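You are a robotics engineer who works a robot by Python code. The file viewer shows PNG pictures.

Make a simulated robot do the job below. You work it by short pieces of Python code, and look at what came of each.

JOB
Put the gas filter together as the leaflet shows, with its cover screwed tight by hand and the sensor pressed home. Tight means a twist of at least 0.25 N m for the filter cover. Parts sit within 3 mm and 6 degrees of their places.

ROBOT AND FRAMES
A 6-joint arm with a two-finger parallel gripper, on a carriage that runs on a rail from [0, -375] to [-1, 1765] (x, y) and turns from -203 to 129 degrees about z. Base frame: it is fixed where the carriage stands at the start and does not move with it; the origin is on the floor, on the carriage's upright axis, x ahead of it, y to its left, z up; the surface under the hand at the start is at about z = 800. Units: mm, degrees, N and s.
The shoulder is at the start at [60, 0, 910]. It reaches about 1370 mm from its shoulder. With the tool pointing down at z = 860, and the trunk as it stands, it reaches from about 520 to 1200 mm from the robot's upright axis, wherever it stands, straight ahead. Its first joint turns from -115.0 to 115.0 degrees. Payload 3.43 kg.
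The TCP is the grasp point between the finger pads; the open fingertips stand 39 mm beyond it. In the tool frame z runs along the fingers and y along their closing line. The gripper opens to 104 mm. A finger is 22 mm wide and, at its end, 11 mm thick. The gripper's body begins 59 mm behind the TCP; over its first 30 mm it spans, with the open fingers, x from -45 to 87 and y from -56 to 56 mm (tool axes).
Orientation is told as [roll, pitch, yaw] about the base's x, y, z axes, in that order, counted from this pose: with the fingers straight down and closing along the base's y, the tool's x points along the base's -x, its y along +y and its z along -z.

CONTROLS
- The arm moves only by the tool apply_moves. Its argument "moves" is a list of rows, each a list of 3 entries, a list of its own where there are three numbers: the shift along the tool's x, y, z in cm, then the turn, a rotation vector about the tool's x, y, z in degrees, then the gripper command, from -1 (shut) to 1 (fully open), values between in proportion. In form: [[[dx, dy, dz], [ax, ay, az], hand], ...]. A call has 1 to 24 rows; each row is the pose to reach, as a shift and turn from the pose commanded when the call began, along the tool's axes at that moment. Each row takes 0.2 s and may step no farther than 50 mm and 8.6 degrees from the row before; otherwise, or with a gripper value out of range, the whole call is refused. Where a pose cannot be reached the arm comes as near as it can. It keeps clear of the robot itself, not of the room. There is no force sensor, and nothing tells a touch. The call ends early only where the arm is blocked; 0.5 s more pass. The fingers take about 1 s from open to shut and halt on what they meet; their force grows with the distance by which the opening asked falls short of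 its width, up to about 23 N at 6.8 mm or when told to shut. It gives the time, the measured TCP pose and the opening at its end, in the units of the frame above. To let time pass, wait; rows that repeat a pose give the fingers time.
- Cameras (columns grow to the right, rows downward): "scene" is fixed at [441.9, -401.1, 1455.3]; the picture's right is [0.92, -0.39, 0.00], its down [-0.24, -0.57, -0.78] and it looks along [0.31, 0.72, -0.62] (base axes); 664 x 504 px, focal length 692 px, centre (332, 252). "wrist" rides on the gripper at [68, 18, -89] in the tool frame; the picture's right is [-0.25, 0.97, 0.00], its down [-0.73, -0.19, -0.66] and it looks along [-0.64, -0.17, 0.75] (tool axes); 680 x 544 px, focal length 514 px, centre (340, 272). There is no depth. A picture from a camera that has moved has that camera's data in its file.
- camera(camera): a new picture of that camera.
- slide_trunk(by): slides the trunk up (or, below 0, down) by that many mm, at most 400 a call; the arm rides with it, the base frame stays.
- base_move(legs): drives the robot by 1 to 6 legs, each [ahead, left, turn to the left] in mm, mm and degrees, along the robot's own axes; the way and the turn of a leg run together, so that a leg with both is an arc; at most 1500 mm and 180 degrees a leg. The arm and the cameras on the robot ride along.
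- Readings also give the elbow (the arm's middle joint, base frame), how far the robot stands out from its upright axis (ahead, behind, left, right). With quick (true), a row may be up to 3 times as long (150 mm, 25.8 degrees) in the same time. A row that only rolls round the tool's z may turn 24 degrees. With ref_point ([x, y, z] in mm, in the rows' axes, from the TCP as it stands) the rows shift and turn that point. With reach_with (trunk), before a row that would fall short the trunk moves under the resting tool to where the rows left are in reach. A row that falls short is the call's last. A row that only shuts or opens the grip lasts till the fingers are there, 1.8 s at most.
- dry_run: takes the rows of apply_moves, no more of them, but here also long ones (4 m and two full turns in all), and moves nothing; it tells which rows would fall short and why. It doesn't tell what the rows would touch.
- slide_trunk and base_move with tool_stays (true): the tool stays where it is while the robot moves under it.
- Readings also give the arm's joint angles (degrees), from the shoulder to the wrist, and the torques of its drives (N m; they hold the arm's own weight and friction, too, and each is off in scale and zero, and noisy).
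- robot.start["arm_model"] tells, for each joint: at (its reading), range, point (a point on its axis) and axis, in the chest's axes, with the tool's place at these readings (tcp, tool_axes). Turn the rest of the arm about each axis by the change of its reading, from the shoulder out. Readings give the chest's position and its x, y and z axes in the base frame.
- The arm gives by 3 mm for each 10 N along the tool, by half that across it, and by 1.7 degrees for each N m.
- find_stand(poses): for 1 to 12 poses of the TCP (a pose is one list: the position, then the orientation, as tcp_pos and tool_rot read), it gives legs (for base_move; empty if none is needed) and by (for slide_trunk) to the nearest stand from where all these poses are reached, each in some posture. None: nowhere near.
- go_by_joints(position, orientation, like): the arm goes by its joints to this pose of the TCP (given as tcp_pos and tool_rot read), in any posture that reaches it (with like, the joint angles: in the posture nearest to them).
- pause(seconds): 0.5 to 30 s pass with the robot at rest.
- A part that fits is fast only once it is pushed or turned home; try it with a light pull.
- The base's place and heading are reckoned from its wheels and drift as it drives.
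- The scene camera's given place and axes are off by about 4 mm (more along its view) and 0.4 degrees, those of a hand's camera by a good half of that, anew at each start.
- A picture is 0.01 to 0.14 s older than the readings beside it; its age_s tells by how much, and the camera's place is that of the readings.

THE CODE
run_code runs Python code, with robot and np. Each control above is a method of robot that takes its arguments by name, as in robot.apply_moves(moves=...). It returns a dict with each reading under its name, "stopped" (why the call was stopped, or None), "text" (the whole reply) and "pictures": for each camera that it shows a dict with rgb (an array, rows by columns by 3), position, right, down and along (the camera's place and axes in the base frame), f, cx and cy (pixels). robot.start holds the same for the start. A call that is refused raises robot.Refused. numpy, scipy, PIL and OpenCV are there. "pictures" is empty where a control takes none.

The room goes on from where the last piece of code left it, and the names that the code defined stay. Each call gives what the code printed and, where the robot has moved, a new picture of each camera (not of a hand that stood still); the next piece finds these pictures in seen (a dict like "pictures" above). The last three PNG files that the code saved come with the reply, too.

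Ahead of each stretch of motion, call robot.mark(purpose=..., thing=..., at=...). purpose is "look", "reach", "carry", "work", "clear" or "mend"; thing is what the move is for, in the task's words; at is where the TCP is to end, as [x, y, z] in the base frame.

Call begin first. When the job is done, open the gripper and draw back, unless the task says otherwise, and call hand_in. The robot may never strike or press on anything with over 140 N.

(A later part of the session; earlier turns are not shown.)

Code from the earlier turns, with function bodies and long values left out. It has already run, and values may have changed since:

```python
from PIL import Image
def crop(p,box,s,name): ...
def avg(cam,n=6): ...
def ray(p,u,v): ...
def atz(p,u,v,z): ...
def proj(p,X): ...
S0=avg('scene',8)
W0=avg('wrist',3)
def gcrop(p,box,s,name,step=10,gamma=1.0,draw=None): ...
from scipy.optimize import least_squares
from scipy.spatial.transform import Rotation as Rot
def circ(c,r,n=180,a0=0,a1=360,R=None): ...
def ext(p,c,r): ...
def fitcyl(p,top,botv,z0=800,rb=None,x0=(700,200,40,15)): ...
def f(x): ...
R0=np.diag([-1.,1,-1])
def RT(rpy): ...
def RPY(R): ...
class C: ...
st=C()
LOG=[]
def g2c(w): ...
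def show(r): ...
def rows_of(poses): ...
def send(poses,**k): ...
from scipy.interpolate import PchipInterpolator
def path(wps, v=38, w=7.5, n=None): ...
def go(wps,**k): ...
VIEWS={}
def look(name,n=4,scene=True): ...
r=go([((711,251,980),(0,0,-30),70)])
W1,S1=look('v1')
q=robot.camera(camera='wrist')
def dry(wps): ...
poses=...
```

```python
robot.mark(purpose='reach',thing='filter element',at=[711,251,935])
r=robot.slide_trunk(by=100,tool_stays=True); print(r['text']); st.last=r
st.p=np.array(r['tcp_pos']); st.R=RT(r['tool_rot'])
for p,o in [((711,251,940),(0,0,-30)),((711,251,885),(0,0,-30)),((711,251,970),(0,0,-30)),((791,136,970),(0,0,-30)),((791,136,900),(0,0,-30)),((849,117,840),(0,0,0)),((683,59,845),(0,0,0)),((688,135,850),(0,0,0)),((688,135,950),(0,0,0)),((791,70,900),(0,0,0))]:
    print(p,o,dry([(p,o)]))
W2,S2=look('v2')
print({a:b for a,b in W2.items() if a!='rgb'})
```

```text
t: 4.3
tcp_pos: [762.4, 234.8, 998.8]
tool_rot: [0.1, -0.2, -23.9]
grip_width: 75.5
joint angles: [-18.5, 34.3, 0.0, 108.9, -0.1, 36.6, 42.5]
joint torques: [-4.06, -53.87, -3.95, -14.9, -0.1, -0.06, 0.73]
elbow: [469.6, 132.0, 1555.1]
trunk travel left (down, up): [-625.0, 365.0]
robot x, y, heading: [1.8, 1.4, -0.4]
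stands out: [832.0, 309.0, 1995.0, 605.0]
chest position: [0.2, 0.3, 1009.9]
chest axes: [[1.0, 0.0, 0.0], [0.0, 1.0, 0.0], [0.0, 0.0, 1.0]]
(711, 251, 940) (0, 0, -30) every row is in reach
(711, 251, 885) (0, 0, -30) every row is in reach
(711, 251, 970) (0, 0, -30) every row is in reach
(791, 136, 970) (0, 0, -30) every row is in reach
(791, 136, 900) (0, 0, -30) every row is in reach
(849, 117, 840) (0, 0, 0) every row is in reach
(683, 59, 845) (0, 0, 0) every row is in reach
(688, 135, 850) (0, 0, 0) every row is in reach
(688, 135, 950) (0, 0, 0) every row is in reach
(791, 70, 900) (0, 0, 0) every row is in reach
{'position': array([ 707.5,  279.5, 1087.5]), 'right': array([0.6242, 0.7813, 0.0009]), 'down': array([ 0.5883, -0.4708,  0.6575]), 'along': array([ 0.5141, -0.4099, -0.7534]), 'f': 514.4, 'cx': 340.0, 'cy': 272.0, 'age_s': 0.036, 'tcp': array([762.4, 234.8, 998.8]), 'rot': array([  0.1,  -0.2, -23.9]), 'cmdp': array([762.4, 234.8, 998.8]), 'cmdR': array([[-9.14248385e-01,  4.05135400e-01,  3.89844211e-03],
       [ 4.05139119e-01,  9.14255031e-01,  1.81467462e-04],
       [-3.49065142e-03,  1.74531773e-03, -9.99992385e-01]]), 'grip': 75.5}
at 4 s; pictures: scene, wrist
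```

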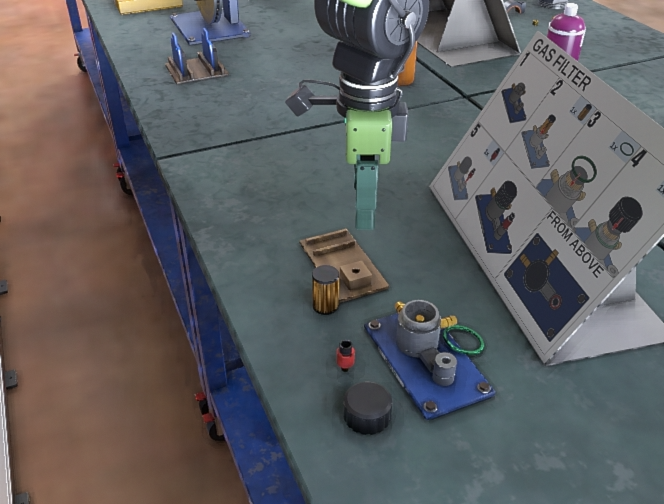

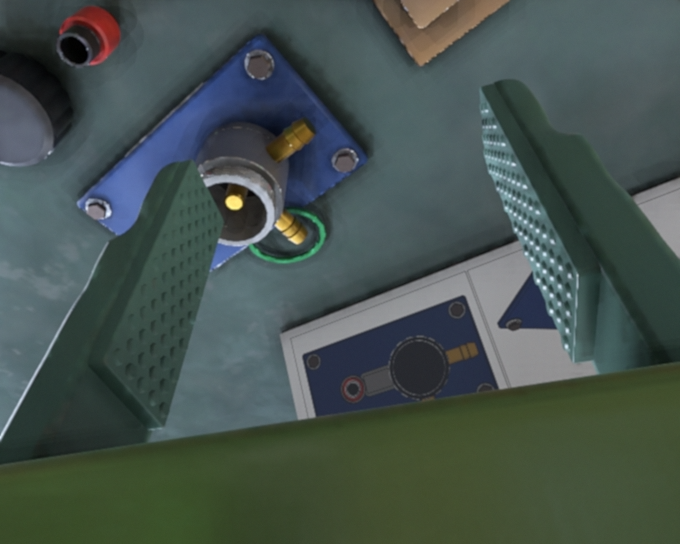

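```python
def tri(obs):
    A=np.zeros((3,3));b=np.zeros(3);rs=[]
    for p,u,v in obs:
        o,d=ray(p,u,v);M=np.eye(3)-np.outer(d,d);A+=M;b+=M@o;rs.append((o,M))
    X=np.linalg.solve(A,b); return X.round(1),[round(float(np.linalg.norm(M@(X-o))),1) for o,M in rs]
print('spigot',tri([(S0,420,318),(W2,234.5,201.5)]))
print('bolt1',tri([(S0,374.8,323.5),(W2,259,66)]))
print('bolt2',tri([(S0,430,404.5),(W2,97,210.5)]))
print('sensor',tri([(S0,345.7,344.3),(W2,75,49)]))
print('wood',tri([(S0,388.8,286),(W2,421,66)]))
print('leaflet',tri([(S0,545.5,363),(W2,281,334)]))
gcrop(W2,(170,100,350,280),6,'a.png',gamma=.8)
gcrop(S2,(330,100,410,250),7,'b.png',gamma=.8,draw=[(proj(S2,[st.p+st.R@np.array([x,y,39]) for x in(-11,11) for y in (-37.75,37.75,-48.75,48.75)]),(255,0,0))])
gcrop(W2,(0,0,680,544),2,'c.png',step=50,draw=[(proj(W2,[st.p+st.R@np.array([x,y,z]) for x in(-11,11) for y in (-37.75,37.75) for z in np.arange(-30,40,3)]),(255,0,0))])
```

```text
spigot (array([792.8, 136.7, 848.4]), [1.2, 1.2])
bolt1 (array([755.4, 185.6, 808.9]), [1.5, 1.5])
bolt2 (array([755.9,  38.2, 808.8]), [1.5, 1.5])
sensor (array([691.1, 136.5, 842.2]), [1.8, 1.8])
wood (array([810.7, 252.4, 802.9]), [2.2, 2.2])
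leaflet (array([924.9,  43.8, 801.6]), [0.2, 0.2])
at 4 s; pictures: a.png, b.png, c.png
```

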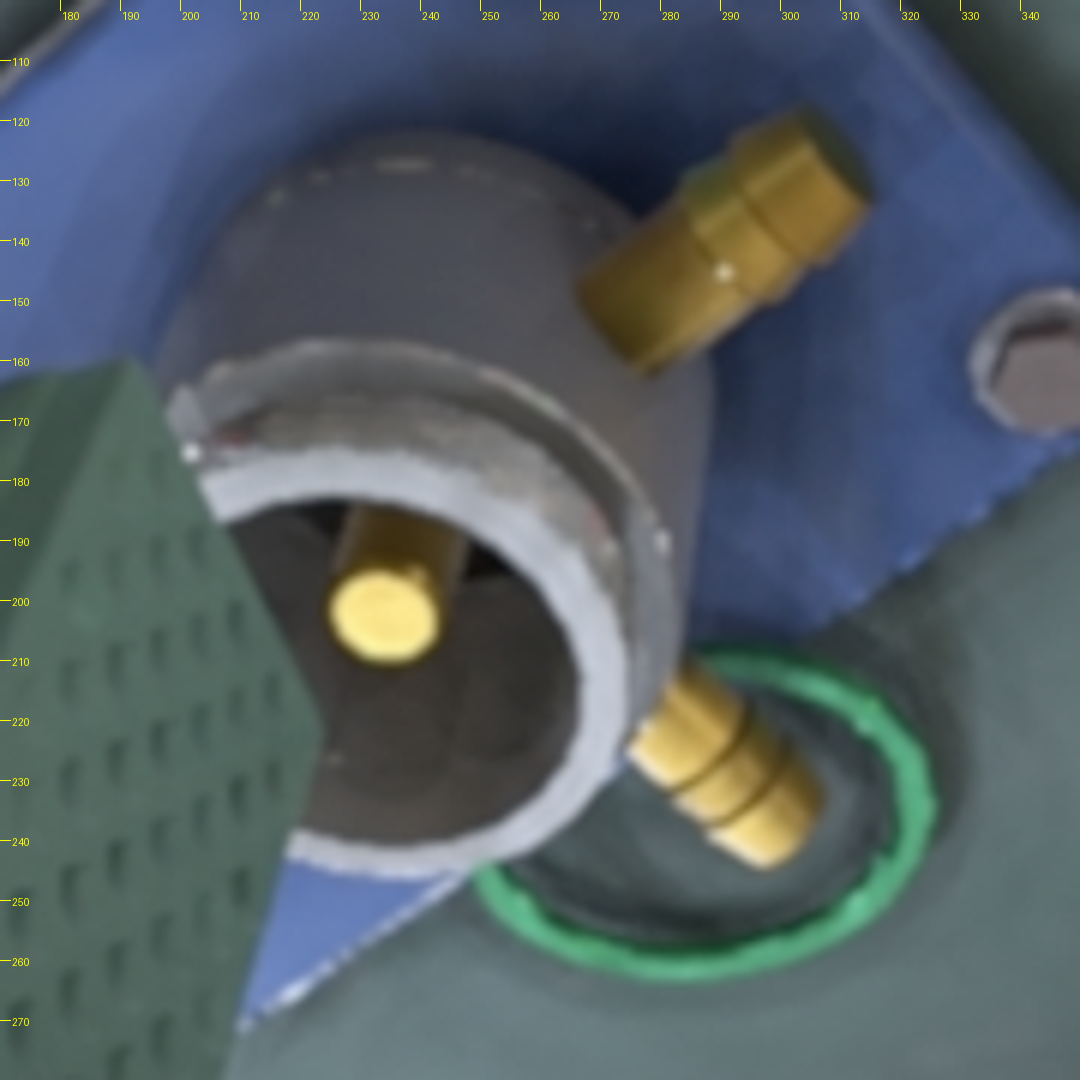

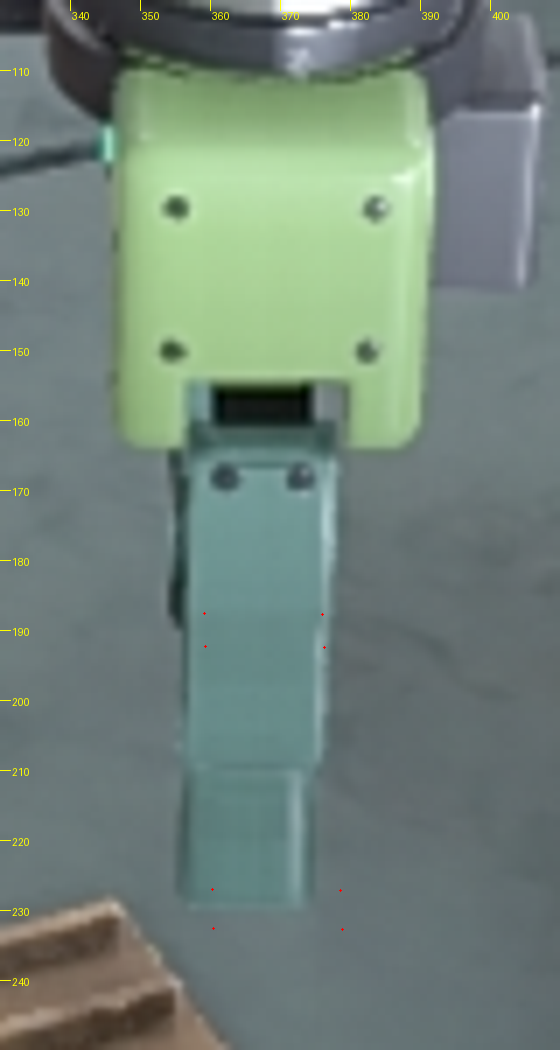

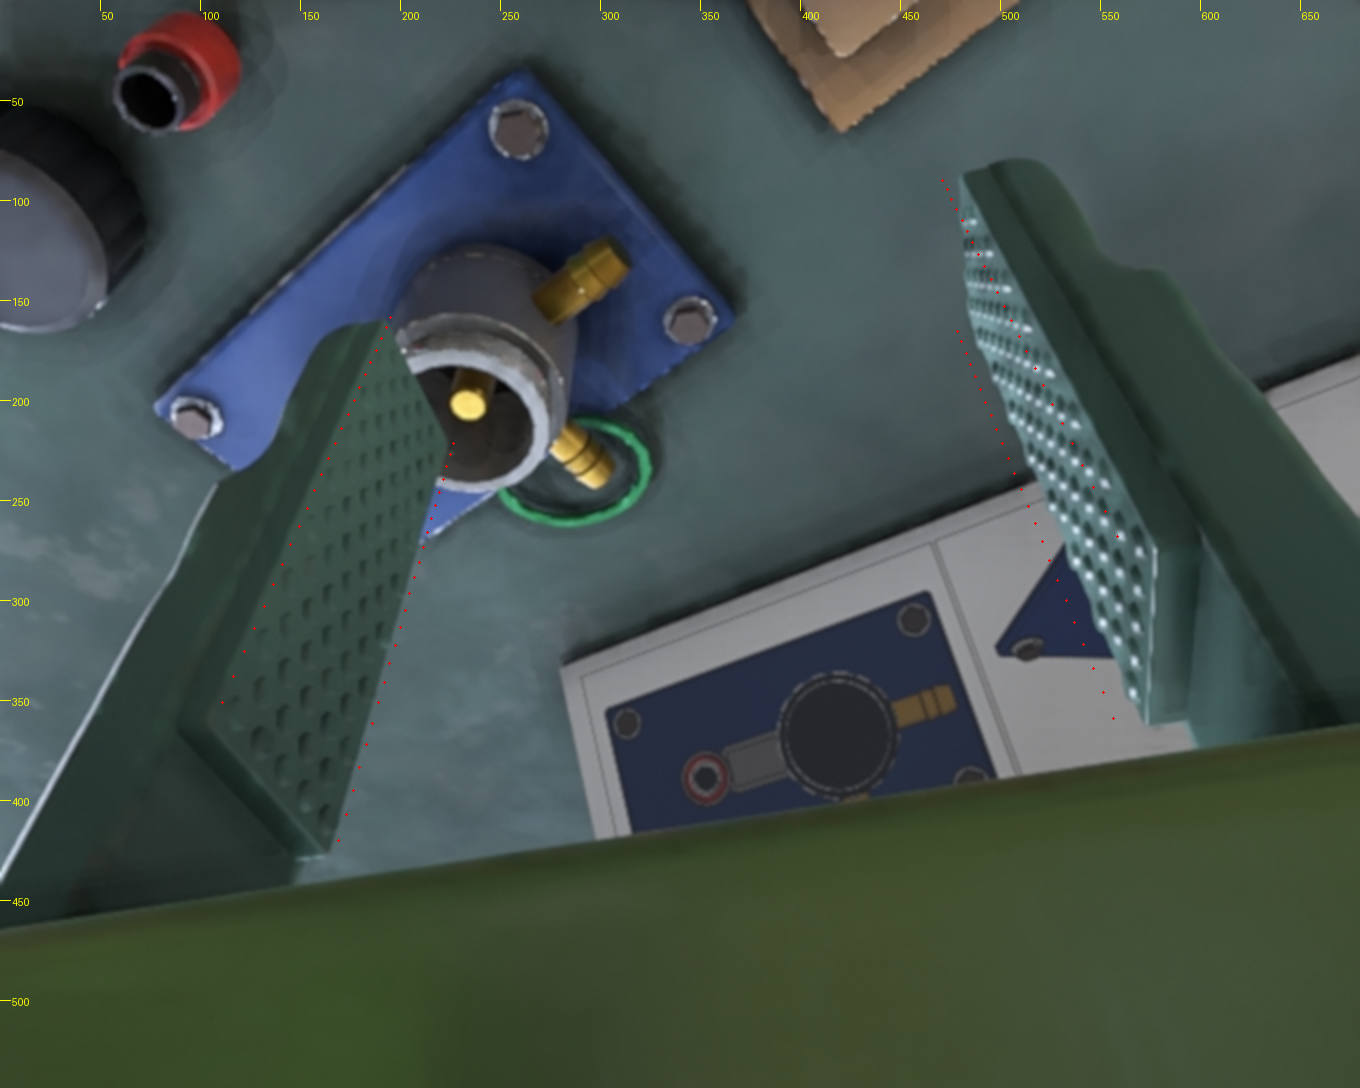

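```python
robot.mark(purpose='reach',thing='filter element',at=[714,251,925])
r=go([((714,251,925),(0,0,-30),62)])
print(r['text'])
W3,S3=look('v3')
Image.fromarray(W3['rgb']).resize((1360,1088),Image.BICUBIC).save('a.png')
gcrop(S3,(280,160,400,330),7,'b.png',gamma=.8,draw=[(proj(S3,[st.p+st.R@np.array([x,y,39]) for x in(-11,11) for y in (-31,31,-42,42)]),(255,0,0))])
```

```text
t 6.3 pos [713.5, 250.2, 925.8] rot [0.1, 0.0, -30.4] grip 61.8 stopped None
   cmd [714. 251. 925.] [  0.   0. -30.] j [-20.9, 37.2, 0.0, 116.4, 0.3, 26.4, 51.0] tq [-4.04, -53.68, -4.59, -12.78, -0.05, -0.22, 0.62]
t: 6.3
tcp_pos: [713.5, 250.2, 925.8]
tool_rot: [0.1, 0.0, -30.4]
grip_width: 61.8
joint angles: [-20.9, 37.2, 0.0, 116.4, 0.3, 26.4, 51.0]
joint torques: [-4.04, -53.68, -4.59, -12.78, -0.05, -0.22, 0.62]
elbow: [482.2, 160.4, 1532.6]
joints allow a turn about the tool's z of: [120.0, -220.0]
trunk travel left (down, up): [-625.0, 365.0]
robot x, y, heading: [1.8, 1.4, -0.4]
stands out: [785.0, 309.0, 1995.0, 605.0]
chest position: [0.1, 0.3, 1009.9]
chest axes: [[1.0, 0.0, 0.0], [0.0, 1.0, 0.0], [0.0, 0.0, 1.0]]
at 6 s; pictures: scene, wrist, a.png, b.png
```

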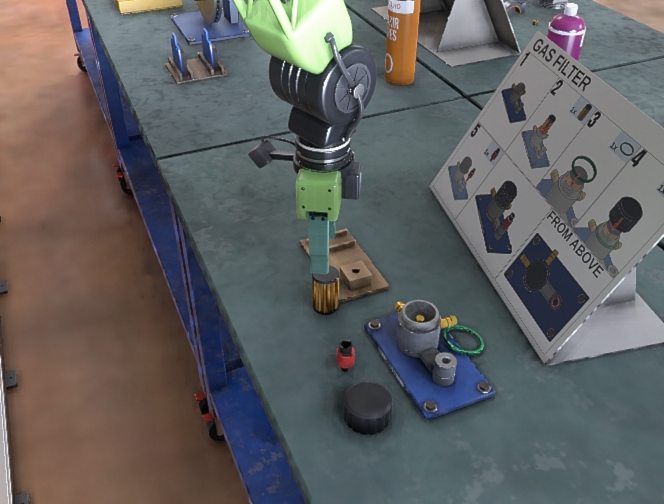

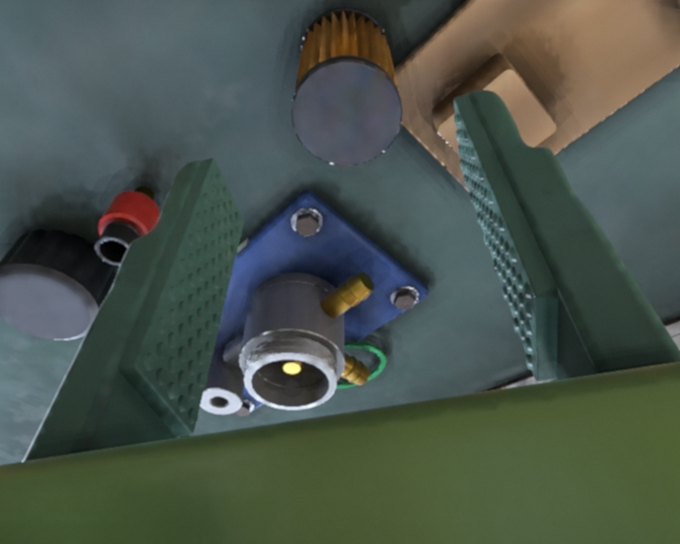

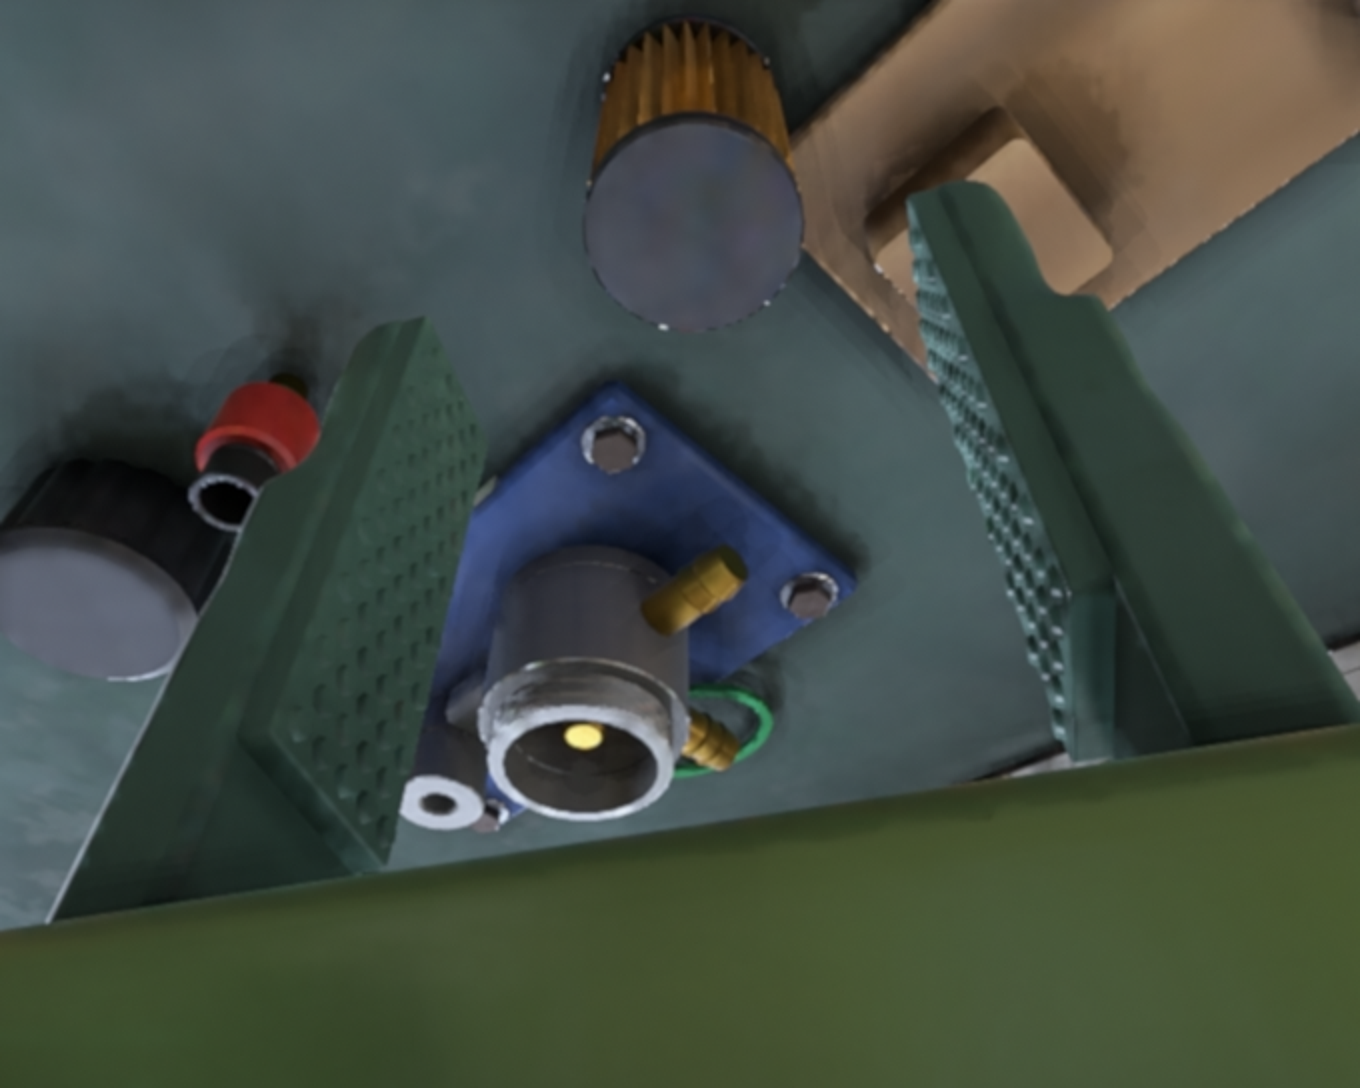

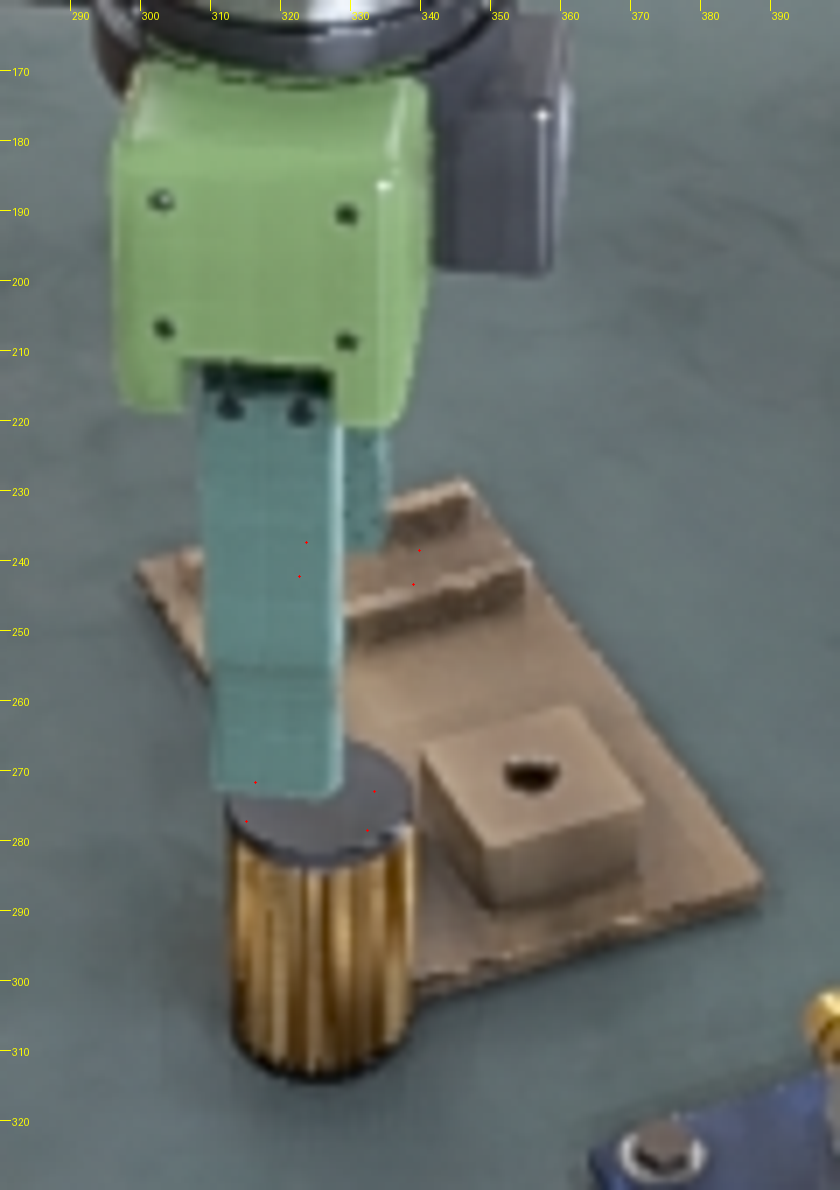

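```python
gcrop(W3,(190,190,440,430),5,'a.png',gamma=.8)
gcrop(W3,(190,0,500,240),4,'b.png',gamma=.7)
gcrop(W3,(0,170,190,360),6,'c.png',gamma=.7)
print({a:b for a,b in W3.items() if a!='rgb'})
for W in (W1,W2,W3):
    R=RT(W['rot']); print(R.T@(W['position']-W['tcp']), (R.T@np.stack([W['right'],W['down'],W['along']],1)).T.round(4).tolist())
```

```text
{'position': array([ 665.4,  299.1, 1015. ]), 'right': array([ 7.071e-01,  7.071e-01, -5.000e-04]), 'down': array([ 0.5346, -0.5342,  0.6549]), 'along': array([ 0.4627, -0.4633, -0.7557]), 'f': 514.4, 'cx': 340.0, 'cy': 272.0, 'age_s': 0.043, 'tcp': array([713.5, 250.2, 925.8]), 'rot': array([  0.1,   0. , -30.4]), 'cmdp': array([714., 251., 925.]), 'cmdR': array([[-0.8660254,  0.5      ,  0.       ],
       [ 0.5      ,  0.8660254,  0.       ],
       [ 0.       ,  0.       , -1.       ]]), 'grip': 61.8}
[ 67.26204914  17.87833369 -88.34065842] [[-0.252, 0.9678, 0.0002], [-0.7311, -0.1902, -0.6552], [-0.634, -0.1654, 0.7554]]
[ 67.99233417  18.78007612 -88.90523739] [[-0.2541, 0.9672, 0.0017], [-0.7309, -0.1909, -0.6553], [-0.6335, -0.1678, 0.7553]]
[ 66.23195855  17.99235049 -89.16873325] [[-0.2521, 0.9677, 0.0022], [-0.7314, -0.1891, -0.6552], [-0.6335, -0.1668, 0.7554]]
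at 6 s; pictures: a.png, b.png, c.png
```

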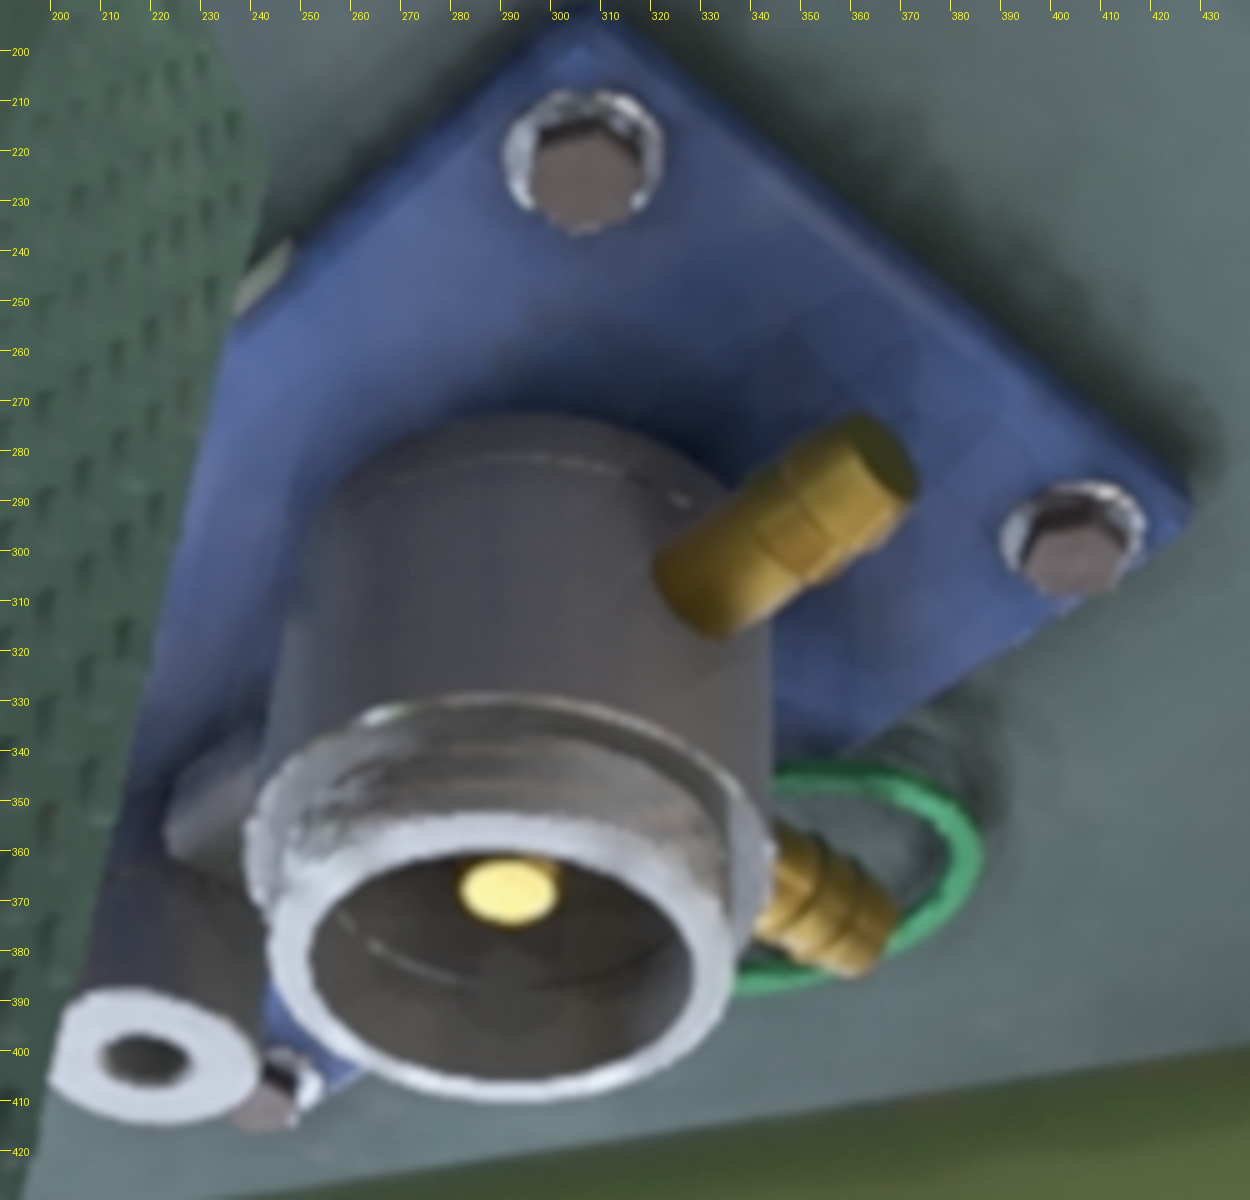

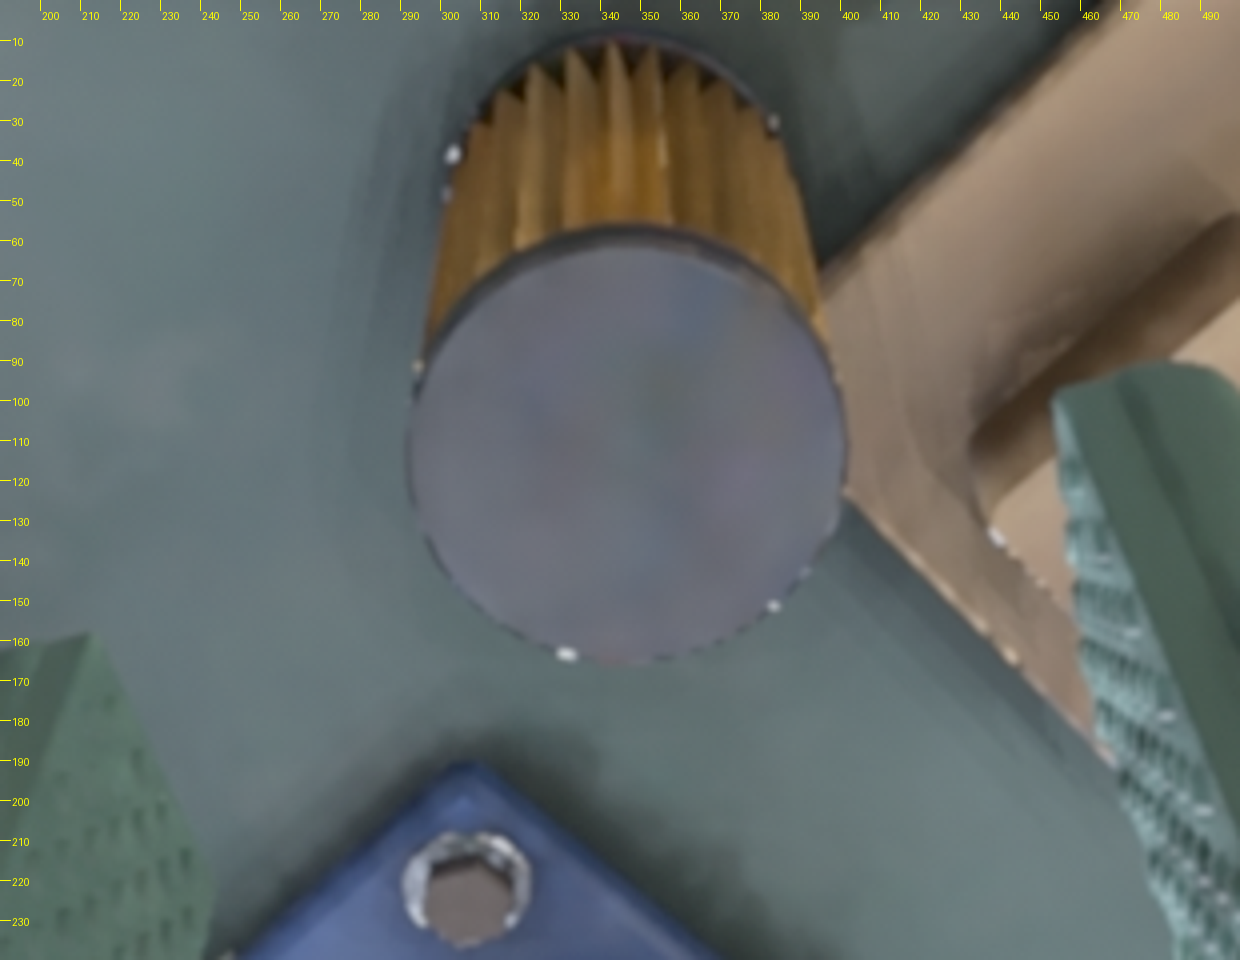

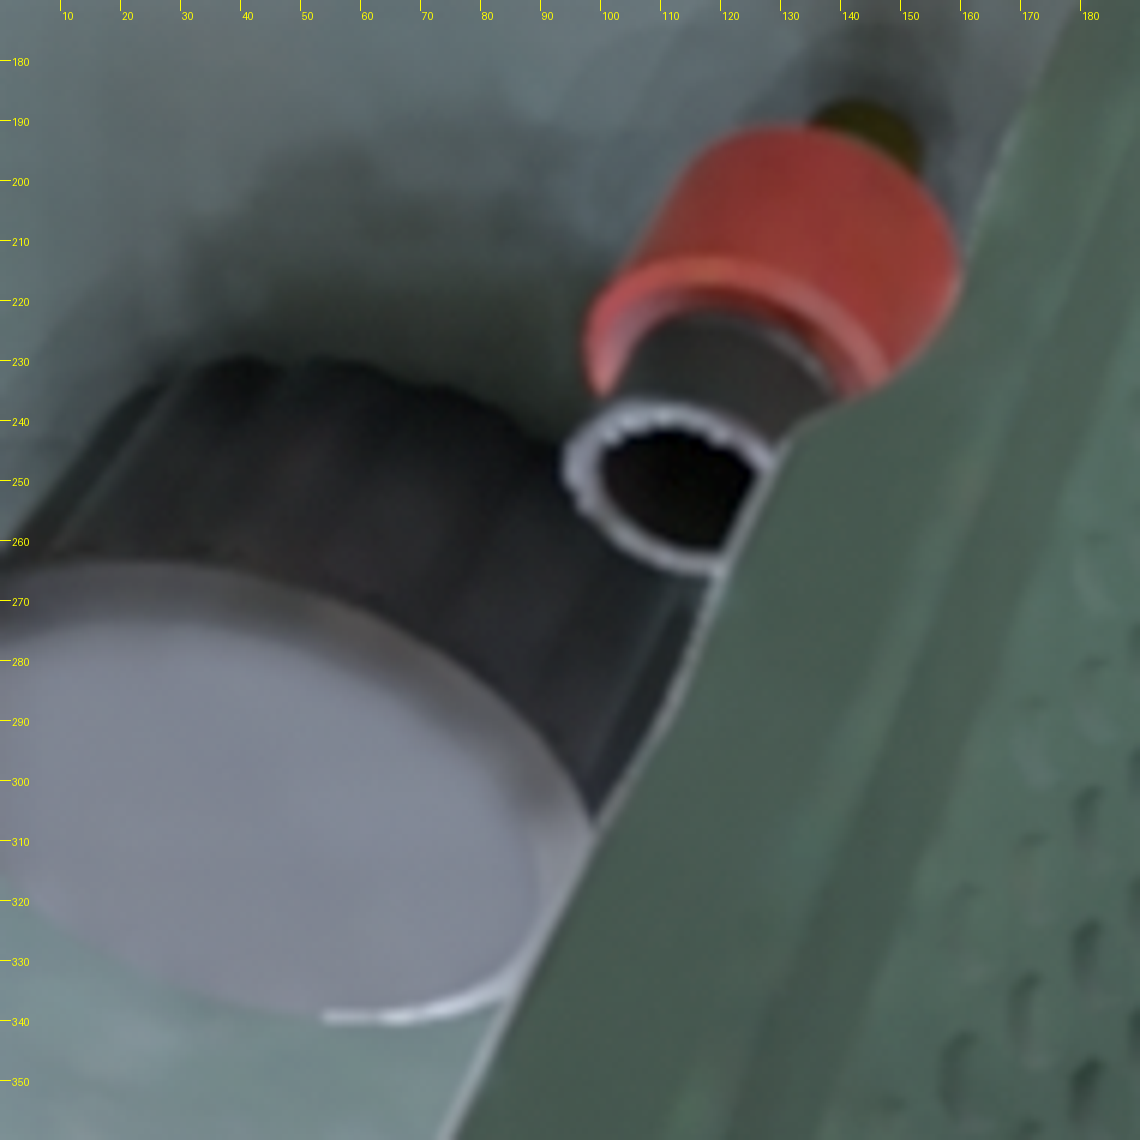

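```python
from scipy.ndimage import map_coordinates, gaussian_filter
CAMT=np.array([68.,18,-89]); 
CAMR=np.stack([[-0.2524,0.9676,0],[-0.7311,-0.1907,-0.6552],[-0.634,-0.1654,0.7554]],1); U,_,Vt=np.linalg.svd(CAMR); CAMR=U@Vt
def rv(x): return Rot.from_rotvec(np.radians(x)).as_matrix()
def camR(p): 
    U,_,Vt=np.linalg.svd(np.stack([p['right'],p['down'],p['along']],1)); return U@Vt
PAR={};PRI={};OBS={};NOM={};IMG={}
def par(n,v,s=None):
    PAR[n]=np.atleast_1d(np.array(v,float)); PRI[n]=(PAR[n].copy(),np.broadcast_to(np.array(1e3 if s is None else s,float),PAR[n].shape).copy())
par('sc',np.zeros(6),[4,4,4,.4,.4,.4]); par('wc',np.zeros(6),[2,2,2,.25,.25,.25]); par('dg',0,2); par('fw',11,.7)
def addview(n,W):
    Rc=camR(W)@CAMR.T; pc=W['position']-Rc@CAMT
    Rt=RT(W['rot']); pt=W['tcp']
    R=Rot.from_matrix([Rc,Rt]).mean().as_matrix(); NOM[n]=((pc+pt)/2,R,W['grip']); IMG[n]=W['rgb']
    par('v_'+n,np.zeros(6),[.5,.5,.5,.1,.1,.1]); print(n,'cam-derived',pc.round(1),RPY(Rc).round(2),'read',pt,W['rot'])
def tool(n,X=None):
    X=X or PAR; p,R,g=NOM[n]; e=X['v_'+n]; return p+e[:3],rv(e[3:])@R
SR=camR(S0)
def cam(n,X=None):
    X=X or PAR
    if n[0]=='S':
        R=rv(X['sc'][3:])@SR; p=S0['position']+X['sc'][:3]; f,cx,cy=692.4,332,252
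    else:
        p,R=tool(n,X); p=p+R@(CAMT+X['wc'][:3]); R=R@rv(X['wc'][3:])@CAMR; f,cx,cy=514.4,340,272
    return dict(position=p,right=R[:,0],down=R[:,1],along=R[:,2],f=f,cx=cx,cy=cy,rgb=IMG.get(n))
IMG['S']=S0['rgb']
def opt(key,view,fn,uv,s=.7): OBS[key]=('pt',view,fn,np.array(uv,float),s)
def ocirc(key,view,fn,pts,s=.6): 
    pts=np.array(pts,float); OBS[key]=('c',view,fn,pts,s*np.sqrt(max(1,len(pts)/6)))
def cres(c,C,pts):
    ce,r=np.array(C[0]),C[1]; R=C[2] if len(C)>2 else np.eye(3)
    d=c['along']+np.outer((pts[:,0]-c['cx'])/c['f'],c['right'])+np.outer((pts[:,1]-c['cy'])/c['f'],c['down'])
    t=((ce-c['position'])@R[:,2])/(d@R[:,2]); Q=(c['position']+d*t[:,None]-ce)@R
    th=np.arctan2(Q[:,1],Q[:,0])
    P=lambda a: proj(c,ce+r*(np.outer(np.cos(a),R[:,0])+np.outer(np.sin(a),R[:,1])))
    a=P(th); T=P(th+.01)-P(th-.01); T/=np.linalg.norm(T,axis=1)[:,None]
    return (pts-a)[:,0]*T[:,1]-(pts-a)[:,1]*T[:,0]
def resid(X,keys=None,cams=None):
    out={}; cams={}
    for k,(ty,v,fn,uv,s) in OBS.items():
        if keys is not None and k not in keys: continue
        if ty=='x': out[k]=np.atleast_1d(fn(X)); continue
        if v not in cams: cams[v]=cam(v,X)
        out[k]=((proj(cams[v],fn(X))-uv).ravel() if ty=='pt' else cres(cams[v],fn(X),uv))/s
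    return out
def solve(free=None,verbose=True,keys=None):
    names=list(free or PAR); idx=np.cumsum([0]+[len(PAR[n]) for n in names])
    def un(x):
        X=dict(PAR); X.update({n:x[idx[i]:idx[i+1]] for i,n in enumerate(names)}); return X
    def f(x):
        X=un(x); return np.concatenate(list(resid(X,keys).values())+[(X[n]-PRI[n][0])/PRI[n][1] for n in names])
    s=least_squares(f,np.concatenate([PAR[n] for n in names]),loss='soft_l1',f_scale=2,max_nfev=30)
    PAR.update(un(s.x)); sd=np.sqrt(np.diag(np.linalg.inv(s.jac.T@s.jac)))
    if verbose:
        for i,n in enumerate(names): print(n,PAR[n].round(2),'+-',sd[idx[i]:idx[i+1]].round(1))
        print({k:round(float(np.sqrt(np.mean(v**2))*OBS[k][4]),1) for k,v in resid(PAR,keys).items()})
def fing(n,sx,sy,z=39,out=0):
    def fn(X):
        p,R=tool(n,X); return p+R@np.array([sx*X['fw'][0],sy*(NOM[n][2]/2+X['dg'][0]+out),z])
    return fn
W0['tcp']=np.array(robot.start['tcp_pos']);W0['rot']=np.array(robot.start['tool_rot']);W0['grip']=104.
addview('W0',W0);addview('W1',W1);addview('W2',W2);addview('W3',W3)
opt('f3L','W3',fing('W3',1,-1),(212.7,157.8),1);opt('f3R','W3',fing('W3',1,1),(453,98.7),1);opt('f3L2','W3',fing('W3',-1,-1),(243.5,220),1.5)
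opt('f2L','W2',fing('W2',1,-1),(191.8,159.5),1);opt('f2R','W2',fing('W2',1,1),(481,88),1);opt('f2L2','W2',fing('W2',-1,-1),(223.7,221.5),1.5)
opt('s3far','S',fing('W3',-1,1),(334.7,238.5),.8)
opt('s3a','S',fing('W3',1,-1,out=7),(310.3,273),1);opt('s3b','S',fing('W3',-1,-1,out=7),(328,274.3),1)
opt('s2a','S',fing('W2',1,-1,out=7),(355.3,229.5),1);opt('s2b','S',fing('W2',-1,-1,out=7),(374,229.8),1)
opt('s0a','S',fing('W0',1,1),(520.2,129.3),1);opt('s0b','S',fing('W0',-1,1),(533.2,126.5),1)
par('H',[793,136]); par('rim',[858,22.5,18.5]); par('sh',[848,27]); par('spz',848); par('b1',[755,185]);par('b2',[756,38]);par('b3',[830,185]);par('bz',810)
par('E',[714,251,859,17.7]); par('zt',800,3); par('port',[793,70,832,13,4.5]); par('Sn',[691,136,843,7.5]); par('Cv',[686,59,828,24])
spig=lambda X:np.r_[X['H'],X['spz']]
bolt=lambda n:(lambda X:np.r_[X[n],X['bz']])
rimo=lambda X:(np.r_[X['H'],X['rim'][0]],X['rim'][1]); rimi=lambda X:(np.r_[X['H'],X['rim'][0]],X['rim'][2])
shld=lambda X:(np.r_[X['H'],X['sh'][0]],X['sh'][1])
opt('spS','S',spig,(420,318),.4);opt('sp2','W2',spig,(234,202.5),.5);opt('sp3','W3',spig,(291.6,368.3),.5)
opt('b1S','S',bolt('b1'),(374.8,323.3),.5);opt('b12','W2',bolt('b1'),(259,66.3));opt('b13','W3',bolt('b1'),(307,226.3))
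opt('b2S','S',bolt('b2'),(430.2,404.6),.5);opt('b22','W2',bolt('b2'),(96.5,210.5))
opt('b32','W2',bolt('b3'),(344.3,162.3));opt('b33','W3',bolt('b3'),(404.8,302))
def cp(pts,box,s): return np.array(pts,float)/s+np.array(box)
ocirc('ri3','W3',rimi,cp([(309,958),(693,975),(500,851),(515,1083),(360,885),(640,895),(370,1043),(650,1043)],(190,190),5))
ocirc('ro3','W3',rimo,cp([(268,955),(736,975),(500,814),(520,1102)],(190,190),5))
ocirc('ri2','W2',rimi,cp([(580,690),(340,498),(390,847),(520,570),(540,790),(220,520)],(170,100),6))
ocirc('ro2','W2',rimo,cp([(626,690),(340,450),(400,877),(200,480),(560,820)],(170,100),6))
ocirc('riS','S',rimi,cp([(248,270),(560,280),(395,165),(410,377)],(380,285),10),.4)
ocirc('roS','S',rimo,cp([(227,270),(588,280),(392,148),(410,400)],(380,285),10),.5)
ocirc('sh3','W3',shld,cp([(246,850),(777,860),(500,692),(375,713),(690,750)],(190,190),5),1)
ocirc('sh2','W2',shld,cp([(360,338),(540,398),(664,540),(220,368)],(170,100),6),1)
ocirc('shS','S',shld,cp([(205,395),(318,476),(520,476),(590,428)],(380,285),10),.7)
eltop=lambda X:(X['E'][:3],X['E'][3]); elbot=lambda X:(np.r_[X['E'][:2],X['zt']],X['E'][3])
ocirc('et3','W3',eltop,cp([(408,455),(847,445),(630,245),(620,665),(567,656),(775,607),(428,540)],(190,0),4))
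ocirc('eb3','W3',elbot,cp([(615,29),(530,55),(720,62)],(190,0),4),1.5)
ocirc('etS','S',eltop,[(312.2,274),(339,274),(325.5,265),(325.5,282)],.5); ocirc('ebS','S',elbot,[(325.3,315),(316,311.5),(335,311.5)],.7)
pto=lambda X:(X['port'][:3],X['port'][3]); pti=lambda X:(X['port'][:3],X['port'][4]); ptc=lambda X:X['port'][:3]
opt('pc3','W3',ptc,(219.2,402),.6);opt('pcS','S',ptc,(446.2,360.2),.4)
ocirc('po3','W3',pto,cp([(262,1075),(130,989),(170,1123),(50,1075)],(190,190),5));ocirc('poS','S',pto,[(435.2,359.3),(456.8,361.5),(445.5,352.3),(446.5,368)],.5)
ocirc('pi3','W3',pti,cp([(101,1057),(191,1064),(143,1033),(150,1088)],(190,190),5))
snc=lambda X:X['Sn'][:3]; sno=lambda X:(X['Sn'][:3],X['Sn'][3])
opt('snS','S',snc,(345.8,344.2),.5);opt('sn2','W2',snc,(75,48.5),1);ocirc('sn3','W3',sno,cp([(561,465),(650,398),(710,574),(600,537),(770,455)],(0,170),6))
cvt=lambda X:(X['Cv'][:3],X['Cv'][3])
ocirc('cv3','W3',cvt,cp([(150,622),(0,640),(380,680),(500,790),(540,900),(30,900),(200,992)],(0,170),6),1)
ocirc('cvS','S',cvt,cp([(468,730),(690,900),(680,570),(890,740),(520,840),(840,850)],(300,325),10),.8)
solve()
```

```text
W0 cam-derived [ 973.4  161.4 1080. ] [-0.04 -0.1  -0.06] read [ 974.5  161.5 1078.7] [ 0.  -0.1  0.1]
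W1 cam-derived [762.  234.1 999.8] [  0.08  -0.4  -23.98] read [ 761.4  234.5 1000.4] [  0.1  -0.4 -24. ]
W2 cam-derived [762.6 235.3 998.7] [ 1.0e-02 -1.8e-01 -2.4e+01] read [762.4 234.8 998.8] [  0.1  -0.2 -23.9]
W3 cam-derived [714.9 249.2 926. ] [-2.000e-02  3.000e-02 -3.038e+01] read [713.5 250.2 925.8] [  0.1   0.  -30.4]
sc [ 0.29 -1.96 -0.64 -0.21 -0.35 -0.05] +- [2.9 3.  3.  0.2 0.2 0.2]
wc [ 0.29  0.01  2.44  0.18 -0.37 -0.15] +- [0.6 0.5 0.9 0.2 0.2 0.2]
dg [1.32] +- [0.3]
fw [10.8] +- [0.2]
v_W0 [-0.02 -0.26 -0.43 -0.02  0.    0.  ] +- [0.5 0.5 0.5 0.1 0.1 0.1]
v_W1 [ 0. -0.  0.  0.  0.  0.] +- [0.5 0.5 0.5 0.1 0.1 0.1]
v_W2 [ 0.29 -0.25  0.42 -0.08 -0.05  0.06] +- [0.4 0.4 0.5 0.1 0.1 0.1]
v_W3 [-0.27  0.61  0.13  0.03  0.01 -0.01] +- [0.4 0.5 0.4 0.1 0.1 0.1]
H [796.53 133.38] +- [0.7 0.6]
rim [856.54  23.21  19.07] +- [0.8 0.2 0.1]
sh [844.37  27.16] +- [0.9 0.3]
spz [846.63] +- [0.8]
b1 [759.07 182.7 ] +- [0.7 0.6]
b2 [759.88  34.22] +- [1. 1.]
b3 [832.93 183.07] +- [1.  0.8]
bz [807.15] +- [1.]
E [716.84 250.84 854.4   17.74] +- [0.6 0.6 0.9 0.1]
zt [795.2] +- [1.3]
port [797.12  67.24 834.6   13.12   5.35] +- [0.8 0.8 0.9 0.2 0.2]
Sn [694.01 132.95 840.77   8.12] +- [0.7 0.8 0.9 0.2]
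Cv [688.97  57.67 825.71  24.25] +- [0.9 1.  1.  0.3]
{'f3L': 2.3, 'f3R': 1.2, 'f3L2': 1.3, 'f2L': 0.9, 'f2R': 1.6, 'f2L2': 1.4, 's3far': 1.7, 's3a': 0.7, 's3b': 0.6, 's2a': 1.0, 's2b': 0.6, 's0a': 1.1, 's0b': 1.2, 'spS': 0.2, 'sp2': 0.1, 'sp3': 0.1, 'b1S': 0.2, 'b12': 0.4, 'b13': 0.2, 'b2S': 0.1, 'b22': 0.1, 'b32': 0.4, 'b33': 0.4, 'ri3': 0.4, 'ro3': 0.7, 'ri2': 0.5, 'ro2': 0.4, 'riS': 0.3, 'roS': 0.4, 'sh3': 0.6, 'sh2': 0.4, 'shS': 0.1, 'et3': 0.2, 'eb3': 0.4, 'etS': 0.2, 'ebS': 0.3, 'pc3': 0.3, 'pcS': 0.2, 'po3': 0.6, 'poS': 0.2, 'pi3': 0.4, 'snS': 0.1, 'sn2': 1.6, 'sn3': 0.3, 'cv3': 0.5, 'cvS': 0.1}
at 6 s; pictures: none, as the robot has not moved
```

```python
def sync(n,k=.7):
    p,R=tool(n); st.p=st.p+k*(p-st.p); st.R=rv(k*Rot.from_matrix(R@st.R.T).as_rotvec(degrees=True))@st.R; print('sync',st.p.round(1),RPY(st.R).round(2))
sync('W3',.8)
robot.mark(purpose='reach',thing='filter element',at=[716.8,250.8,882.5])
ps=path([((716.8,250.8,905),(0,0,-30),56),((716.8,250.8,882.5),(0,0,-30),48)],v=14)
ps.append((ps[-1][0],ps[-1][1],0))
r=send(ps)
W4,S4=look('v4'); addview('W4',W4)
gcrop(W4,(190,40,500,300),4,'a.png',gamma=.7)
gcrop(S4,(280,200,400,330),8,'b.png',gamma=.8)
```

```text
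sync [713.9 250.4 925.8] [ 5.000e-02  3.000e-02 -3.032e+01]
t 8.6 pos [717.0, 251.2, 882.6] rot [0.0, 0.1, -30.0] grip 36.3 stopped None
   cmd [716.8 250.8 882.5] [  0.   0. -30.] j [-20.9, 40.6, 0.0, 116.9, 0.3, 22.6, 50.6] tq [-4.02, -55.25, -4.2, -11.01, -0.03, -0.26, 0.73]
W4 cam-derived [716.5 252.1 883.7] [ 7.000e-02 -1.000e-02 -3.008e+01] read [717.  251.2 882.6] [  0.    0.1 -30. ]
at 9 s; pictures: scene, wrist, a.png, b.png
```

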